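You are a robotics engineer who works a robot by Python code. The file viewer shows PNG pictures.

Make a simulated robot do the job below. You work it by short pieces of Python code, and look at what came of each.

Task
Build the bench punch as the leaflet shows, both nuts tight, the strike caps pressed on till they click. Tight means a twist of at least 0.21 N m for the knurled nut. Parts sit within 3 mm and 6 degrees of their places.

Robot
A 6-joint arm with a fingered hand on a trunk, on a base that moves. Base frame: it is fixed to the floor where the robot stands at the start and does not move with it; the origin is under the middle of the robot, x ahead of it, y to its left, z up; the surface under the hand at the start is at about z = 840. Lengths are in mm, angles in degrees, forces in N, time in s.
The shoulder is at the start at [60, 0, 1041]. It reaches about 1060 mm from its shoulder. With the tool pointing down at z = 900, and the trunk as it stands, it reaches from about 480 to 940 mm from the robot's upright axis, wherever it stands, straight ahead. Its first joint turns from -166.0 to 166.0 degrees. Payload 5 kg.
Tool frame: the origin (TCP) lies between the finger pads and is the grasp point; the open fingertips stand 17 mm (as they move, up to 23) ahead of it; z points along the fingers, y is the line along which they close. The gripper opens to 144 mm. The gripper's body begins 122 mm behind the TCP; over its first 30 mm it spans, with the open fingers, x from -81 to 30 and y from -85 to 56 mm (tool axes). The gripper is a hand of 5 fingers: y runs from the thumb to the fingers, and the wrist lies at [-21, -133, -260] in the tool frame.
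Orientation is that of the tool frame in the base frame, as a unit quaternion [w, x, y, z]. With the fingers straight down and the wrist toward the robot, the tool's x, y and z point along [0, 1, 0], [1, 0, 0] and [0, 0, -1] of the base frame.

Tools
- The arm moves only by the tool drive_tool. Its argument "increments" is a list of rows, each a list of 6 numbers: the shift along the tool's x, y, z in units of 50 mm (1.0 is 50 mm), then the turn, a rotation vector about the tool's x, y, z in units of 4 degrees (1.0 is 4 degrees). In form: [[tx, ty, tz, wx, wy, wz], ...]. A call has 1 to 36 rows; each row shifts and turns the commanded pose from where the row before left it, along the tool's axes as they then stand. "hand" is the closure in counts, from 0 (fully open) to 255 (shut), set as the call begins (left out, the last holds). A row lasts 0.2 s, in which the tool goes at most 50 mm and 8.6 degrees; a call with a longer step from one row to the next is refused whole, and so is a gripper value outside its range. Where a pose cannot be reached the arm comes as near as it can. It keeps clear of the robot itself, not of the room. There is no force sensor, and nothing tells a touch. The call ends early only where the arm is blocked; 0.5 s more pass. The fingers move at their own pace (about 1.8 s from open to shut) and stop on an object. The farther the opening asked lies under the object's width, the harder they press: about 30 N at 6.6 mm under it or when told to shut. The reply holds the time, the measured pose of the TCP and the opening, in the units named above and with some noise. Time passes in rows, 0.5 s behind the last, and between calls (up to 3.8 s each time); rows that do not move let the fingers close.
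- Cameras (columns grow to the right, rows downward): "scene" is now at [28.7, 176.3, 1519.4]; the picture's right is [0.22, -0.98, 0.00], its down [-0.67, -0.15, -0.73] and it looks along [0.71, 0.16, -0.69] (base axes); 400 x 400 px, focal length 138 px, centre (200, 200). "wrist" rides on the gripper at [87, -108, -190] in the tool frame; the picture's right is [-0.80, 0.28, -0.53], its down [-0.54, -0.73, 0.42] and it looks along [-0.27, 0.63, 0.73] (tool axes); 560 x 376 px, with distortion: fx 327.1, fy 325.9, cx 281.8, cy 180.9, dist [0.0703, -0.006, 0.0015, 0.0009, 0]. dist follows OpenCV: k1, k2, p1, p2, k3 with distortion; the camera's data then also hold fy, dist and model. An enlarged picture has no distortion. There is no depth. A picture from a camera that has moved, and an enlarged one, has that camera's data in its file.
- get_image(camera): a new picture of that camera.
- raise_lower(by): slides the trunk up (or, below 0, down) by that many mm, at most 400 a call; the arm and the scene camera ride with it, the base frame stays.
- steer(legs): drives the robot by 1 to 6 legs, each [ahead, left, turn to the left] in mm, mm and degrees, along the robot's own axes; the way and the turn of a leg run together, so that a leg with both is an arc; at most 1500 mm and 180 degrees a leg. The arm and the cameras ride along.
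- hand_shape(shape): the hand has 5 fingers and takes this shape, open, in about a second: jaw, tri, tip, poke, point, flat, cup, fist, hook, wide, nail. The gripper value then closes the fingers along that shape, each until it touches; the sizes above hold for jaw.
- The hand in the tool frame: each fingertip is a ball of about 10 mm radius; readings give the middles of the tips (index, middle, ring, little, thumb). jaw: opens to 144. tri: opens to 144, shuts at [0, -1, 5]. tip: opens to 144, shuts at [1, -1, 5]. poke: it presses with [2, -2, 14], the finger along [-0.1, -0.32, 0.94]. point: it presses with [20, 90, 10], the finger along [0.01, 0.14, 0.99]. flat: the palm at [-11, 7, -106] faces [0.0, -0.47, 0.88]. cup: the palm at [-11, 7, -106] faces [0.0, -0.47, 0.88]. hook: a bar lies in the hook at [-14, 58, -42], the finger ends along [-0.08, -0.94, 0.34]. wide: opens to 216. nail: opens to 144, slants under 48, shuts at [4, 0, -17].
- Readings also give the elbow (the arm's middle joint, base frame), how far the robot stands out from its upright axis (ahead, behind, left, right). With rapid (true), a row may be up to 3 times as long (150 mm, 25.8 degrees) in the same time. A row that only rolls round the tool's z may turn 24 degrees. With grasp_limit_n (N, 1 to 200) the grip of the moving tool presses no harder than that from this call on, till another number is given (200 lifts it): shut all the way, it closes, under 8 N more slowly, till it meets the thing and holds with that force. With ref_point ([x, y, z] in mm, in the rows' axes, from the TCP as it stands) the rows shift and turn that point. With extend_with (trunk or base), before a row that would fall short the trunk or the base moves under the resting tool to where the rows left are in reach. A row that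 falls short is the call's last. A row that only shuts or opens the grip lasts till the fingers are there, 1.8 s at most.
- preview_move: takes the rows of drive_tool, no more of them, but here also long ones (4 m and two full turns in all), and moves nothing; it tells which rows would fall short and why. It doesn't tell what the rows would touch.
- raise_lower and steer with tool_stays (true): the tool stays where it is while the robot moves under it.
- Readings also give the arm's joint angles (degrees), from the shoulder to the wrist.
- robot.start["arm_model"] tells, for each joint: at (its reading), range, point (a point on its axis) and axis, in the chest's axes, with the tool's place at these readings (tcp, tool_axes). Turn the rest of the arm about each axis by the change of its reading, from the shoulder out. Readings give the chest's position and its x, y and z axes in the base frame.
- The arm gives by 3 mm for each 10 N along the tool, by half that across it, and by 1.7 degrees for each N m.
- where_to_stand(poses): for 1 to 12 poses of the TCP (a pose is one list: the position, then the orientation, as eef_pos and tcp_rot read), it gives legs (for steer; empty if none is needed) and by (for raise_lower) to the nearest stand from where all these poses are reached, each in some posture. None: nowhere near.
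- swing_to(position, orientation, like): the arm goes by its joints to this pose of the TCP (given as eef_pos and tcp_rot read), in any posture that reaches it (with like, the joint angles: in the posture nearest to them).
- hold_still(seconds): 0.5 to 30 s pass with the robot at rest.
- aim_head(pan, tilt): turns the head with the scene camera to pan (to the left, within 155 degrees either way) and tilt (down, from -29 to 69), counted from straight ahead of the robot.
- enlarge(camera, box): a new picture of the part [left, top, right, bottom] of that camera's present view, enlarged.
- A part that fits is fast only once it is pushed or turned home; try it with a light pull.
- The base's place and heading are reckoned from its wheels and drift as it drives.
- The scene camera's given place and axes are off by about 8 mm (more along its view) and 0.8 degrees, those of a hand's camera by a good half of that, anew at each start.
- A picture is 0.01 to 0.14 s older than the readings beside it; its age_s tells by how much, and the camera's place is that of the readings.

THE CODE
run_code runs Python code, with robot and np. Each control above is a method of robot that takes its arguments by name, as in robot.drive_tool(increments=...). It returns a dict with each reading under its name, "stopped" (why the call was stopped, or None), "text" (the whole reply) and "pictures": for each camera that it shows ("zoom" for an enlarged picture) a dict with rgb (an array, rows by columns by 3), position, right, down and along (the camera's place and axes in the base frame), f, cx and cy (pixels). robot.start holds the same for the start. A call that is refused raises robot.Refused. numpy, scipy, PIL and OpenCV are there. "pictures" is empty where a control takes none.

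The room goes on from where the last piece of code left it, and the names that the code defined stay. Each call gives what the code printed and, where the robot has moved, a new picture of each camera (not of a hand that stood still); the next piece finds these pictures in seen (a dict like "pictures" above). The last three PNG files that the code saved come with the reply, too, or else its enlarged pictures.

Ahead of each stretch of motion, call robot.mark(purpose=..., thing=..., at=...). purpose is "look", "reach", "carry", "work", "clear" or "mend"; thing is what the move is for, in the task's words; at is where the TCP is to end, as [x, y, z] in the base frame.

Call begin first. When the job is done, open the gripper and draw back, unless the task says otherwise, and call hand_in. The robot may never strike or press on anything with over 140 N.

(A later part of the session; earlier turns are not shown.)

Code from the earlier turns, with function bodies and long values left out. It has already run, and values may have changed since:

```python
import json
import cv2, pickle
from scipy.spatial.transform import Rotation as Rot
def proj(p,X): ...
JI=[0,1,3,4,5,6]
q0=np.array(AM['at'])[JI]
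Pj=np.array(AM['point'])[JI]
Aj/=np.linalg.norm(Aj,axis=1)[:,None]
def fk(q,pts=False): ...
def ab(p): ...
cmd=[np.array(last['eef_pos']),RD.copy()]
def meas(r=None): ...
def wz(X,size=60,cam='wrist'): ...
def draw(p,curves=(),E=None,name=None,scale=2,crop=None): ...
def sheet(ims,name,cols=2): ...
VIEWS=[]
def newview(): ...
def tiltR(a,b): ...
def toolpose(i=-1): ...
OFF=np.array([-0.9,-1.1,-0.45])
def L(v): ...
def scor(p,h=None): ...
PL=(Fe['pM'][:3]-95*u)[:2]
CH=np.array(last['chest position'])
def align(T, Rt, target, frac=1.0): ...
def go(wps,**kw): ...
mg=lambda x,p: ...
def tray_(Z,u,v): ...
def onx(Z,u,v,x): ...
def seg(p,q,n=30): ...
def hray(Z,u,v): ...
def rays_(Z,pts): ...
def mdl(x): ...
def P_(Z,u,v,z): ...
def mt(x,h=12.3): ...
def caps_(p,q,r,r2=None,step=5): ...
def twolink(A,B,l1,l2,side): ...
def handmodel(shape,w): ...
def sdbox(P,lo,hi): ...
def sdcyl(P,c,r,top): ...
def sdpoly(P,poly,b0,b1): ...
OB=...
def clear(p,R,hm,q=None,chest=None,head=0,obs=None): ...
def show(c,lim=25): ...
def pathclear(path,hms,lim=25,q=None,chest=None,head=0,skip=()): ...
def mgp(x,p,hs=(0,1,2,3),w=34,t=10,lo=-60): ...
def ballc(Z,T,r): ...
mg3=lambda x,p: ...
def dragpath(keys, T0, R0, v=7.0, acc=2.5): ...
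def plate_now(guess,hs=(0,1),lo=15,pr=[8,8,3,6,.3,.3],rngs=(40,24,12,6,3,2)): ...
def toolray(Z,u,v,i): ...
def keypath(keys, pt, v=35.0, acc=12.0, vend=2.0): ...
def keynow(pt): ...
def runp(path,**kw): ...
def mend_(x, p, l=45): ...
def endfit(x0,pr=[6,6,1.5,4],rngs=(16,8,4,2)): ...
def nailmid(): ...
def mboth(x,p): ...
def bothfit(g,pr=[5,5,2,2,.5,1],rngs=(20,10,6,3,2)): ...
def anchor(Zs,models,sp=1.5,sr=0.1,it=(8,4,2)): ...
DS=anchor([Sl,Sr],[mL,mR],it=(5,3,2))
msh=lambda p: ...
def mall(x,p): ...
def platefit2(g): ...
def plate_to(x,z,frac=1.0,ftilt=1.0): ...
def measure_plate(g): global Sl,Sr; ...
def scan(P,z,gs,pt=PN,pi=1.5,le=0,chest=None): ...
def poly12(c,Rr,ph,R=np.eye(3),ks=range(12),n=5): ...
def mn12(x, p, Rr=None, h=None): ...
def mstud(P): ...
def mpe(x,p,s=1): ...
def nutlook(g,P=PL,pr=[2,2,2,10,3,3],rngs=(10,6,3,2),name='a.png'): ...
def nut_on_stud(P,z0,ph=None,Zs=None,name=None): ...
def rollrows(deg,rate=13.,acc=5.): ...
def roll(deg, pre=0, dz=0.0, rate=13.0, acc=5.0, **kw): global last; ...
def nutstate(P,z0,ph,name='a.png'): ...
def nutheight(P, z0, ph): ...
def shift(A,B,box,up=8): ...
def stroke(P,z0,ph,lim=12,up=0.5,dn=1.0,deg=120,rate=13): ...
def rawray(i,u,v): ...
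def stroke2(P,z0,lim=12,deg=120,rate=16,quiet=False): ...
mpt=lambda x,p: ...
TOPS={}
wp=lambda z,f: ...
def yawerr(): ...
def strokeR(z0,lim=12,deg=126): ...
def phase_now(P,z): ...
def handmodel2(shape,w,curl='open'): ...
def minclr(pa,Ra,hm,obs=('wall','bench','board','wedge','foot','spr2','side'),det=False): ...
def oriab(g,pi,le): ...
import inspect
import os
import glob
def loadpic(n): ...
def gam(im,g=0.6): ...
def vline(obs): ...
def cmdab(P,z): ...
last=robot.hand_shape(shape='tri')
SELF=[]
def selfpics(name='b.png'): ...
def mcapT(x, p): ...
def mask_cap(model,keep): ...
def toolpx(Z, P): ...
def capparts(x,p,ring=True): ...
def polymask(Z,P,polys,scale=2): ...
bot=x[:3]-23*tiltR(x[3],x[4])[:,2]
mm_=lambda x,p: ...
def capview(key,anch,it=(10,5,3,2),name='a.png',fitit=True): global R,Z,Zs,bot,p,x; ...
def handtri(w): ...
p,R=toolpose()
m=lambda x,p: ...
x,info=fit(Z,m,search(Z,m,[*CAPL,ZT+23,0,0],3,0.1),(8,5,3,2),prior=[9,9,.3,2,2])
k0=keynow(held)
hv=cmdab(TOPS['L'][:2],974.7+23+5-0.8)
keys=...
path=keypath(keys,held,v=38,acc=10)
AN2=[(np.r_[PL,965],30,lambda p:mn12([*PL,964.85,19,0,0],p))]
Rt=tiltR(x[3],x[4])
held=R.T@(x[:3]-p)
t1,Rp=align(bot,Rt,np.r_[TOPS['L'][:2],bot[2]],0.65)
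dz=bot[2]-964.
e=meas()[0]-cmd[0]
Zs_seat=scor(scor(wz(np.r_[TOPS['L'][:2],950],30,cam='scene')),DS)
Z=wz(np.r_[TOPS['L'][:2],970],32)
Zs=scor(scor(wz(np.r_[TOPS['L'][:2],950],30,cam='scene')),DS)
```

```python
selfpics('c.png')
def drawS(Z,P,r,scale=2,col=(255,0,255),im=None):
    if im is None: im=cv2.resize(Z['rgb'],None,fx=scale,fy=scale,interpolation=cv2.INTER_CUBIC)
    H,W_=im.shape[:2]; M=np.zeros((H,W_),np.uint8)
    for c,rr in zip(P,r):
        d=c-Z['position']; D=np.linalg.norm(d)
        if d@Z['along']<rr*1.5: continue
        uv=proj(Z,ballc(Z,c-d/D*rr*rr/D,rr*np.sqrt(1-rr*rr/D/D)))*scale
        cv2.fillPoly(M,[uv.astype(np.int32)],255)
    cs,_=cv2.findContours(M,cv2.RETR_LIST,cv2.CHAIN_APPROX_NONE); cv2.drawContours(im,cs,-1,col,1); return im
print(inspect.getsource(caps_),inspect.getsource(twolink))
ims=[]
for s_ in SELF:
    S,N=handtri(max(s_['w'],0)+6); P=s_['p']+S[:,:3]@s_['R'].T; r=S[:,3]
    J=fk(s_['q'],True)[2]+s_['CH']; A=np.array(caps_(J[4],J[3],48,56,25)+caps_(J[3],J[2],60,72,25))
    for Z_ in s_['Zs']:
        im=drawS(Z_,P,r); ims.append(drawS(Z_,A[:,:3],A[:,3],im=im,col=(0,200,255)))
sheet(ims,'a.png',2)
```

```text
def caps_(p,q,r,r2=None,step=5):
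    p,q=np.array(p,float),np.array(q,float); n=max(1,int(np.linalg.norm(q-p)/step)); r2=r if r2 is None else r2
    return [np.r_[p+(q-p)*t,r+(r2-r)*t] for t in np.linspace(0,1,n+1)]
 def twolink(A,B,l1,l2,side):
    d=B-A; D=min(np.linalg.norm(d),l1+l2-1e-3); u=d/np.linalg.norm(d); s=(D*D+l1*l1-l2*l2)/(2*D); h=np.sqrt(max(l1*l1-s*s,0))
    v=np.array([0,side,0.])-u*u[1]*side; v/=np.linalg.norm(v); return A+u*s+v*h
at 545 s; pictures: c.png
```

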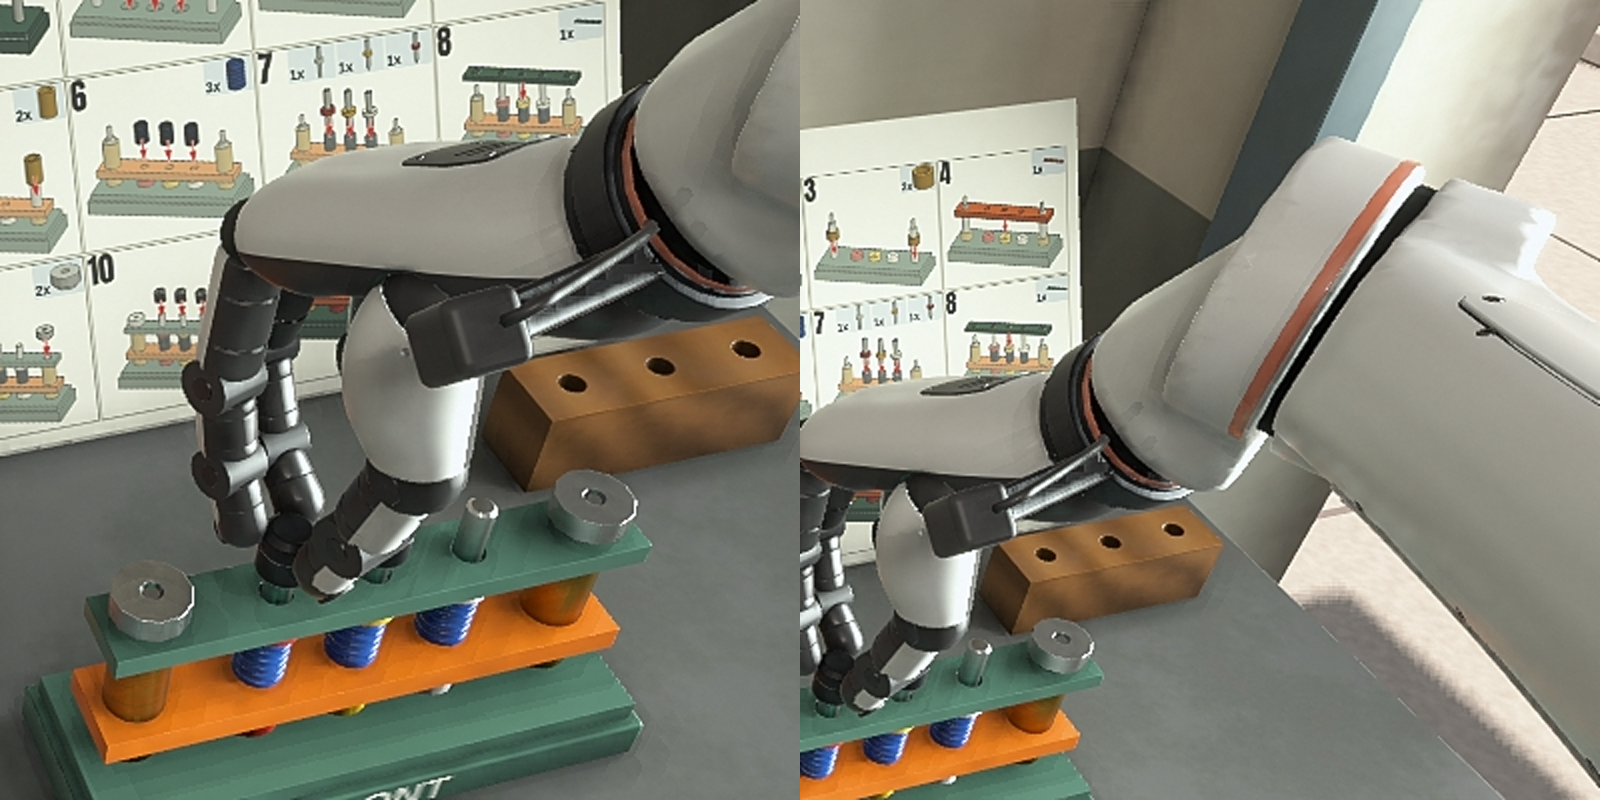

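View /workdir/runs/start0/a.png

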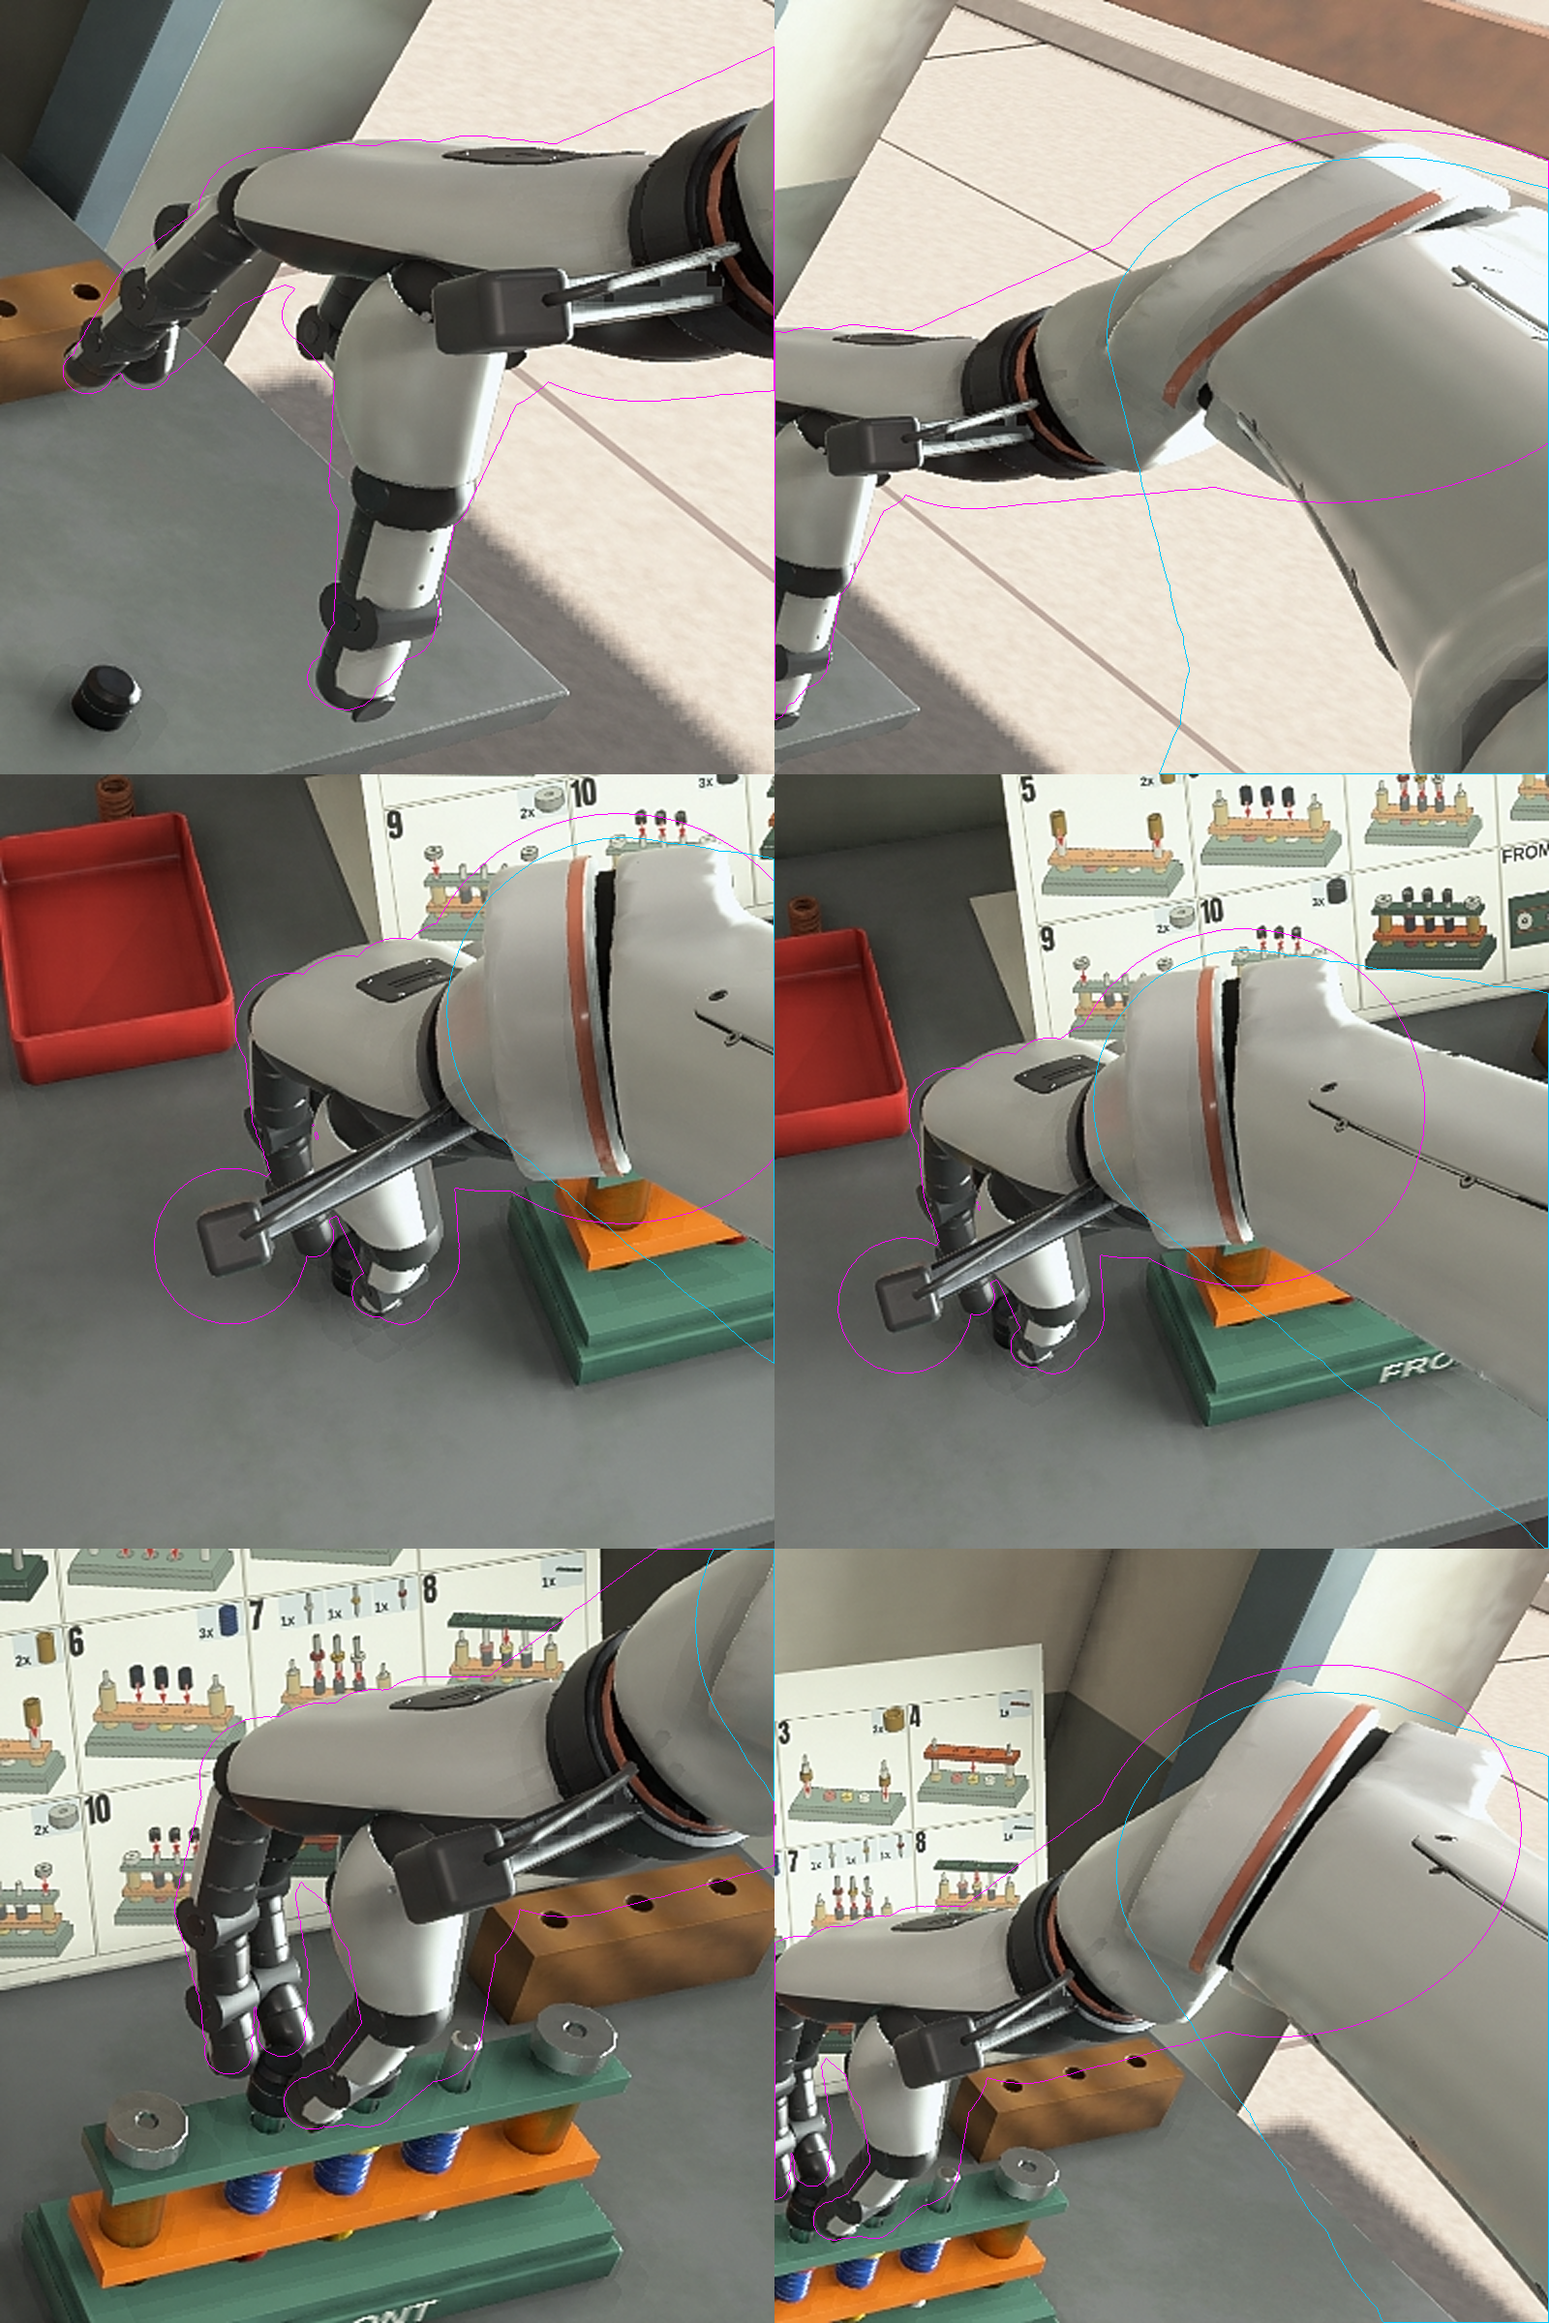

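```python
alljs=sorted(glob.glob('pics/*.json'),key=lambda f:int(os.path.basename(f).split('_')[0]))
CPs=np.array([v['cp'] for v in VIEWS]); curv=None; CAT=[]
for f in alljs:
    j=json.load(open(f)); kind=os.path.basename(f).split('_')[1][:-5]; n=int(os.path.basename(f).split('_')[0])
    if kind=='wrist':
        d=np.linalg.norm(CPs-np.array(j['position']),axis=1)
        if d.min()<0.02: curv=int(d.argmin())
        elif curv is not None and d[curv]>4: curv=None
    elif kind=='zoom' and j['position'][2]>1340 and curv is not None and abs(j['position'][0]-130)<40:
        jj={k:np.array(v) if isinstance(v,list) else v for k,v in j.items()}
        p_,R_=toolpose(curv); uv=proj(jj,p_+R_@np.array([-45,20,-75.]))[0]
        if 30<uv[0]<370 and 30<uv[1]<370:
            vd=R_.T@(jj['position']-p_); vd/=np.linalg.norm(vd)
            CAT.append((n,curv,vd.round(2),round(j['f']),uv.round()))
for c in CAT: print(c)
```

```text
(29, 0, array([ 0.14, -0.89, -0.43]), 500, array([200., 231.]))
(67, 1, array([ 0.82,  0.13, -0.55]), 821, array([225.,  76.]))
(75, 2, array([ 0.75,  0.12, -0.65]), 821, array([219.,  94.]))
(84, 3, array([ 0.75,  0.12, -0.65]), 821, array([224.,  95.]))
(93, 4, array([ 0.73, -0.03, -0.68]), 821, array([210., 104.]))
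(126, 8, array([ 0.58, -0.41, -0.7 ]), 821, array([244., 113.]))
(183, 13, array([ 0.39, -0.56, -0.73]), 821, array([262.,  87.]))
(198, 15, array([ 0.8 , -0.17, -0.57]), 821, array([221., 101.]))
(253, 20, array([-0.41, -0.71, -0.56]), 821, array([241., 134.]))
(295, 24, array([ 0.13, -0.63, -0.76]), 821, array([250., 122.]))
(318, 27, array([ 0.13, -0.65, -0.75]), 821, array([251., 117.]))
(327, 28, array([ 0.13, -0.65, -0.75]), 821, array([251., 117.]))
(335, 28, array([ 0.13, -0.65, -0.75]), 821, array([239.,  99.]))
(336, 28, array([ 0.13, -0.65, -0.75]), 821, array([239.,  99.]))
(360, 31, array([ 0.11, -0.64, -0.76]), 821, array([247., 126.]))
(368, 32, array([ 0.45, -0.57, -0.69]), 821, array([266., 100.]))
(379, 33, array([ 0.43, -0.55, -0.71]), 821, array([262., 107.]))
(387, 34, array([ 0.41, -0.53, -0.74]), 821, array([257., 112.]))
(396, 35, array([ 0.39, -0.6 , -0.7 ]), 821, array([253., 116.]))
(412, 38, array([ 0.32, -0.57, -0.76]), 821, array([260., 105.]))
(445, 42, array([ 0.56, -0.49, -0.67]), 821, array([272., 110.]))
(466, 45, array([ 0.67, -0.21, -0.71]), 821, array([235.,  93.]))
(480, 47, array([ 0.7 ,  0.17, -0.69]), 821, array([197., 110.]))
(542, 55, array([ 0.37, -0.54, -0.76]), 821, array([269., 107.]))
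(565, 58, array([ 0.53, -0.56, -0.64]), 821, array([287.,  43.]))
(580, 59, array([ 0.51, -0.52, -0.68]), 821, array([289.,  51.]))
(592, 60, array([ 0.5 , -0.51, -0.7 ]), 821, array([284.,  62.]))
(626, 65, array([ 0.45, -0.53, -0.71]), 821, array([281.,  62.]))
(663, 70, array([ 0.4 , -0.54, -0.74]), 821, array([280.,  60.]))
(681, 71, array([-0.74, -0.46, -0.49]), 458, array([ 34., 208.]))
(690, 71, array([-0.74, -0.46, -0.49]), 550, array([301., 210.]))
(711, 72, array([-0.07, -0.92, -0.38]), 786, array([259., 244.]))
(764, 78, array([-0.59, -0.36, -0.72]), 786, array([ 63., 257.]))
(842, 88, array([ 0.02, -0.76, -0.65]), 786, array([105., 215.]))
(852, 89, array([-0.02, -0.76, -0.65]), 917, array([ 96., 225.]))
(861, 90, array([ 0.1 , -0.76, -0.64]), 917, array([167., 189.]))
(872, 91, array([ 0.1 , -0.77, -0.64]), 917, array([167., 188.]))
(883, 92, array([ 0.45, -0.56, -0.69]), 821, array([277.,  89.]))
(885, 92, array([ 0.45, -0.56, -0.69]), 821, array([355.,  65.]))
(886, 92, array([ 0.45, -0.56, -0.69]), 821, array([199., 101.]))
(895, 93, array([ 0.48, -0.53, -0.7 ]), 821, array([338.,  84.]))
(896, 93, array([ 0.48, -0.53, -0.7 ]), 821, array([213., 108.]))
(904, 94, array([ 0.47, -0.5 , -0.73]), 821, array([333., 105.]))
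(905, 94, array([ 0.47, -0.5 , -0.73]), 821, array([208., 129.]))
(913, 95, array([ 0.46, -0.49, -0.74]), 821, array([326., 123.]))
(914, 95, array([ 0.46, -0.49, -0.74]), 821, array([200., 147.]))
(927, 96, array([ 0.46, -0.09, -0.88]), 821, array([199.,  85.]))
(937, 97, array([ 0.47,  0.01, -0.88]), 821, array([177., 107.]))
(944, 98, array([ 0.66, -0.02, -0.75]), 821, array([195., 104.]))
(946, 98, array([ 0.66, -0.02, -0.75]), 821, array([88., 98.]))
(954, 99, array([ 0.65, -0.  , -0.76]), 821, array([199., 103.]))
(961, 100, array([ 0.65, -0.  , -0.76]), 821, array([199., 106.]))
(963, 100, array([ 0.65, -0.  , -0.76]), 821, array([199., 106.]))
(964, 100, array([ 0.65, -0.  , -0.76]), 821, array([193., 100.]))
(968, 101, array([ 0.64, -0.  , -0.76]), 821, array([194., 102.]))
(972, 101, array([ 0.64, -0.  , -0.76]), 821, array([158., 221.]))
(981, 102, array([-0.34, -0.54, -0.77]), 821, array([282., 173.]))
(986, 102, array([-0.34, -0.54, -0.77]), 821, array([282., 173.]))
(992, 104, array([-0.34, -0.54, -0.76]), 821, array([282., 173.]))
(996, 104, array([-0.34, -0.54, -0.76]), 821, array([282., 173.]))
(1001, 105, array([-0.34, -0.55, -0.77]), 821, array([281., 174.]))
(1004, 105, array([-0.34, -0.55, -0.77]), 821, array([281., 174.]))
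(1007, 105, array([-0.34, -0.55, -0.77]), 821, array([281., 174.]))
(1012, 106, array([-0.35, -0.55, -0.76]), 821, array([281., 174.]))
(1014, 106, array([-0.35, -0.55, -0.76]), 821, array([281., 174.]))
(1016, 106, array([-0.35, -0.55, -0.76]), 821, array([281., 174.]))
(1021, 107, array([-0.35, -0.54, -0.77]), 821, array([282., 175.]))
(1023, 107, array([-0.35, -0.54, -0.77]), 821, array([282., 175.]))
(1025, 107, array([-0.35, -0.54, -0.77]), 821, array([282., 175.]))
(1030, 108, array([-0.35, -0.54, -0.76]), 821, array([282., 175.]))
(1032, 108, array([-0.35, -0.54, -0.76]), 821, array([282., 175.]))
(1034, 108, array([-0.35, -0.54, -0.76]), 821, array([282., 175.]))
(1039, 109, array([-0.35, -0.54, -0.77]), 821, array([281., 175.]))
(1041, 109, array([-0.35, -0.54, -0.77]), 821, array([281., 175.]))
(1043, 109, array([-0.35, -0.54, -0.77]), 821, array([281., 175.]))
(1048, 110, array([-0.35, -0.54, -0.76]), 821, array([281., 174.]))
(1050, 110, array([-0.35, -0.54, -0.76]), 821, array([281., 174.]))
(1056, 111, array([-0.35, -0.54, -0.76]), 821, array([282., 174.]))
(1062, 112, array([-0.34, -0.55, -0.76]), 821, array([282., 174.]))
(1065, 112, array([-0.34, -0.55, -0.76]), 821, array([282., 174.]))
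(1069, 113, array([ 0.08, -0.65, -0.76]), 821, array([276., 138.]))
(1074, 114, array([-0.34, -0.55, -0.76]), 821, array([282., 173.]))
(1076, 114, array([-0.34, -0.55, -0.76]), 821, array([282., 173.]))
(1084, 115, array([-0.2 , -0.48, -0.86]), 821, array([258., 126.]))
(1095, 116, array([ 0.71,  0.26, -0.66]), 821, array([187., 111.]))
(1109, 117, array([ 0.7 ,  0.25, -0.67]), 821, array([189., 108.]))
(1116, 118, array([ 0.7 ,  0.25, -0.67]), 821, array([189., 107.]))
(1122, 119, array([-0.19, -0.71, -0.68]), 821, array([300., 172.]))
(1199, 129, array([ 0.69,  0.25, -0.68]), 821, array([189., 108.]))
(1234, 134, array([-0.18, -0.71, -0.68]), 821, array([210.,  34.]))
(1248, 135, array([ 0.57, -0.51, -0.64]), 821, array([211., 164.]))
(1256, 136, array([ 0.52, -0.46, -0.72]), 821, array([281., 115.]))
(1267, 137, array([ 0.36, -0.64, -0.68]), 821, array([282.,  90.]))
(1275, 138, array([ 0.37, -0.63, -0.68]), 821, array([291.,  81.]))
(1284, 139, array([ 0.37, -0.62, -0.69]), 821, array([290.,  83.]))
(1293, 140, array([ 0.37, -0.61, -0.7 ]), 821, array([289.,  87.]))
(1304, 141, array([ 0.38, -0.63, -0.68]), 821, array([292.,  80.]))
(1315, 142, array([ 0.23, -0.53, -0.81]), 821, array([242., 102.]))
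(1318, 142, array([ 0.23, -0.53, -0.81]), 821, array([219., 156.]))
(1319, 142, array([ 0.23, -0.53, -0.81]), 714, array([154., 198.]))
(1326, 143, array([ 0.51, -0.5 , -0.7 ]), 821, array([271.,  47.]))
(1334, 144, array([ 0.52, -0.49, -0.69]), 821, array([266.,  73.]))
(1343, 145, array([ 0.53, -0.5 , -0.68]), 821, array([268.,  63.]))
(1345, 145, array([ 0.53, -0.5 , -0.68]), 821, array([202., 159.]))
(1346, 145, array([ 0.53, -0.5 , -0.68]), 604, array([ 61., 253.]))
at 545 s; pictures: none, as the robot has not moved
```

```python
U_=np.array([0,0.88,0.47]); U_/=np.linalg.norm(U_); N_=np.array([0,-U_[2],U_[1]])
MCPS=np.array([[15,38,-104],[-10,41,-102.5],[-35,35,-106],[-60,27,-109.]])
WC=np.array([-21,-133,-260.]); FA=np.array([0,0.602,0.798])
def chain(i,angs,dx=0):
    P=[MCPS[i]]; a=0
    for l,d in zip((57.5,36.2,24.5),angs):
        a+=d; P.append(P[-1]+l*(np.cos(np.radians(a))*U_+np.sin(np.radians(a))*N_))
    P=np.array(P); P[:,0]+=dx*np.array([0,1,.8,.7])*0+dx*np.clip((P-P[0])@N_/max(1,(P[-1]-P[0])@N_),0,1)*0+dx*np.array([0,.45,.8,1]); return P
def fing(P,nm):
    S=caps_(P[0],P[1],12.,11.5)+[np.r_[P[1]+[s_,0,0],9.] for s_ in(-5,5)]+caps_(P[1],P[2],10.5,10)+[np.r_[P[2]+[s_,0,0],8.] for s_ in(-5,5)]+caps_(P[2],P[3],9.8,9.3)[:-2]
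    return S,[nm]*len(S)
def hand3(shape,w=0):
    S=[];N=[]
    def add(n,l): S.extend(l); N.extend([n]*len(l))
    def addf(P,nm,tn): s_,n_=fing(P,nm); S.extend(s_); N.extend(n_); add(tn,[np.r_[P[3],9.3]])
    k=w/144.
    TC=np.array([8,-42,-128.])
    if shape in('tip','tri','nail'):
        if shape=='nail':
            t=np.array([2.0,w/2+11.1,-16.5]); D=t+[-1,23,-9]; tt=np.array([1.7,-w/2-11.7,-18.5]); IP=tt+[-4,-30,-10]; TM=np.array([0,-52,-66.])
        else:
            t=np.array([1+8*k if shape=='tip' else 12,w/2+10.5,5.]); D=t+[0,9-16*k,-23.5]; tt=np.array([0,-w/2-10.5,4.]); IP=tt+[-2,-16+20*k,-25-5*k]; TM=np.array([1,-42-26*k,-64-8*k])
        addf(np.array([MCPS[0],twolink(MCPS[0],D,57.5,36.2,1),D,t]),'index','itip')
        if shape=='tri':
            t2=np.array([-13.5,t[1]-1,5]); D2=t2+D-t; addf(np.array([MCPS[1],twolink(MCPS[1],D2,57.5,36.2,1),D2,t2]),'mid','itip')
        for i in ((2,3) if shape=='tri' else (1,2,3)): addf(chain(i,CURL,(0,-3,0,7)[i]),'curl','curl')
    elif shape=='point':
        t=np.array([20,88.6,0.]); D=t+[0,-3.5,-24.3]; addf(np.array([MCPS[0],twolink(MCPS[0],D,57.5,36.2,1),D,t]),'index','itip')
        for i in (1,2,3): addf(chain(i,CURL,(0,-3,0,7)[i]),'curl','curl')
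        TM=np.array([22,-42,-58.]); IP=np.array([20,-8,-30.]); tt=np.array([-5,8,-28.])
    elif shape=='flat':
        for i in range(4): addf(chain(i,(4,3,2),(4,0,-6,-16)[i]),'fing','itip')
        TM=np.array([50,12,-98.]); IP=np.array([56,50,-70.]); tt=np.array([58,76,-52.])
    add('ttip',[np.r_[tt,10]]); add('thumb',caps_(tt,IP,10,11)[2:]+caps_(IP,TM,12.5,13.5)+caps_(TM,TM*.45+TC*.55,16,22)+caps_(TM*.45+TC*.55,TC,22,19))
    for x,m_ in zip((11,-12,-38,-62),MCPS):
        A=np.r_[x,m_[1:]]-14*U_-1*N_; Bq=np.array([-21+(x+25)*0.62,-48,-152.])
        add('palm',caps_(A,(A+Bq)/2+[(x+25)*0.12,0,0],19,22,6)+caps_((A+Bq)/2+[(x+25)*0.12,0,0],Bq,22,22,6))
    add('neck',caps_(WC+118*FA,WC+45*FA,33,34,8))
    add('cam',[np.array([88,-111,-193,15.]),np.array([91,-118,-201,15.])]+caps_([88,-116,-198],[8,-78,-188],8,9,7))
    return np.array(S),np.array(N)
CURL=(75,100,80)
def fkfull(q):
    R=np.eye(3);t=np.zeros(3);P=[];A=[]
    for i in range(6):
        P.append(R@Pj[i]+t); A.append(R@Aj[i])
        Ri=Rot.from_rotvec(Aj[i]*np.radians(q[i]-q0[i])).as_matrix()
        t=R@(Pj[i]-Ri@Pj[i])+t; R=R@Ri
    return np.array(P),np.array(A)
def arm3(q,chest,head=0,wc=None):
    P,A=fkfull(q); Rz=Rot.from_euler('z',head,degrees=True).as_matrix(); P=P@Rz.T+chest; A=A@Rz.T
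    if wc is not None: P=P+(wc-P[4])
    S=[]; u=np.cross(A[4],A[3]); u/=np.linalg.norm(u); v=np.cross(A[4],u)
    for a in np.radians(np.arange(0,360,24)):
        for s_ in (-20,0,20): S.append(np.r_[P[4]+33*(np.cos(a)*u+np.sin(a)*v)+s_*A[4],14])
    S.append(np.r_[P[4],36]); n1=len(S)
    S+=caps_(P[4]-35*A[3],P[4]-150*A[3],40,42,15)+caps_(P[4]-150*A[3],P[3],42,46,20)+caps_(P[3],P[2],48,58,25)
    return np.array(S),np.array(['wrist']*n1+['arm']*(len(S)-n1))
def picz(n):
    j=loadpic(n)['zoom']; j={k:np.array(v) if isinstance(v,list) else v for k,v in j.items()}; return scor(scor(j),DS)
def overlay(lst,name,cols=3):
    ims=[]
    for n,vi,sh_,w_ in lst:
        Z_=picz(n); p_,R_=toolpose(vi); S,N=hand3(sh_,w_); Z_['rgb']=gam(Z_['rgb'],0.7)
        P=p_+S[:,:3]@R_.T; cam_=N=='cam'
        im=drawS(Z_,P[~cam_],S[~cam_,3]); im=drawS(Z_,P[cam_],S[cam_,3],im=im,col=(255,255,0))
        A,_=arm3(VIEWS[vi]['q'][JI],CH,0,wc=p_+R_@WC); ims.append(drawS(Z_,A[:,:3],A[:,3],im=im,col=(0,200,255)))
    sheet(ims,name,cols)
overlay([(690,71,'nail',44),(253,20,'tri',45),(981,102,'nail',28),(1084,115,'nail',42)],'a.png',2)
overlay([(1248,135,'tri',140),(1249,135,'tri',140),(1346,145,'tri',15),(1319,142,'tri',15)],'b.png',2)
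overlay([(1122,119,'nail',28),(711,72,'nail',144),(1095,116,'nail',28),(29,0,'tri',144)],'c.png',2)
```

```text
at 545 s; pictures: a.png, b.png, c.png
```

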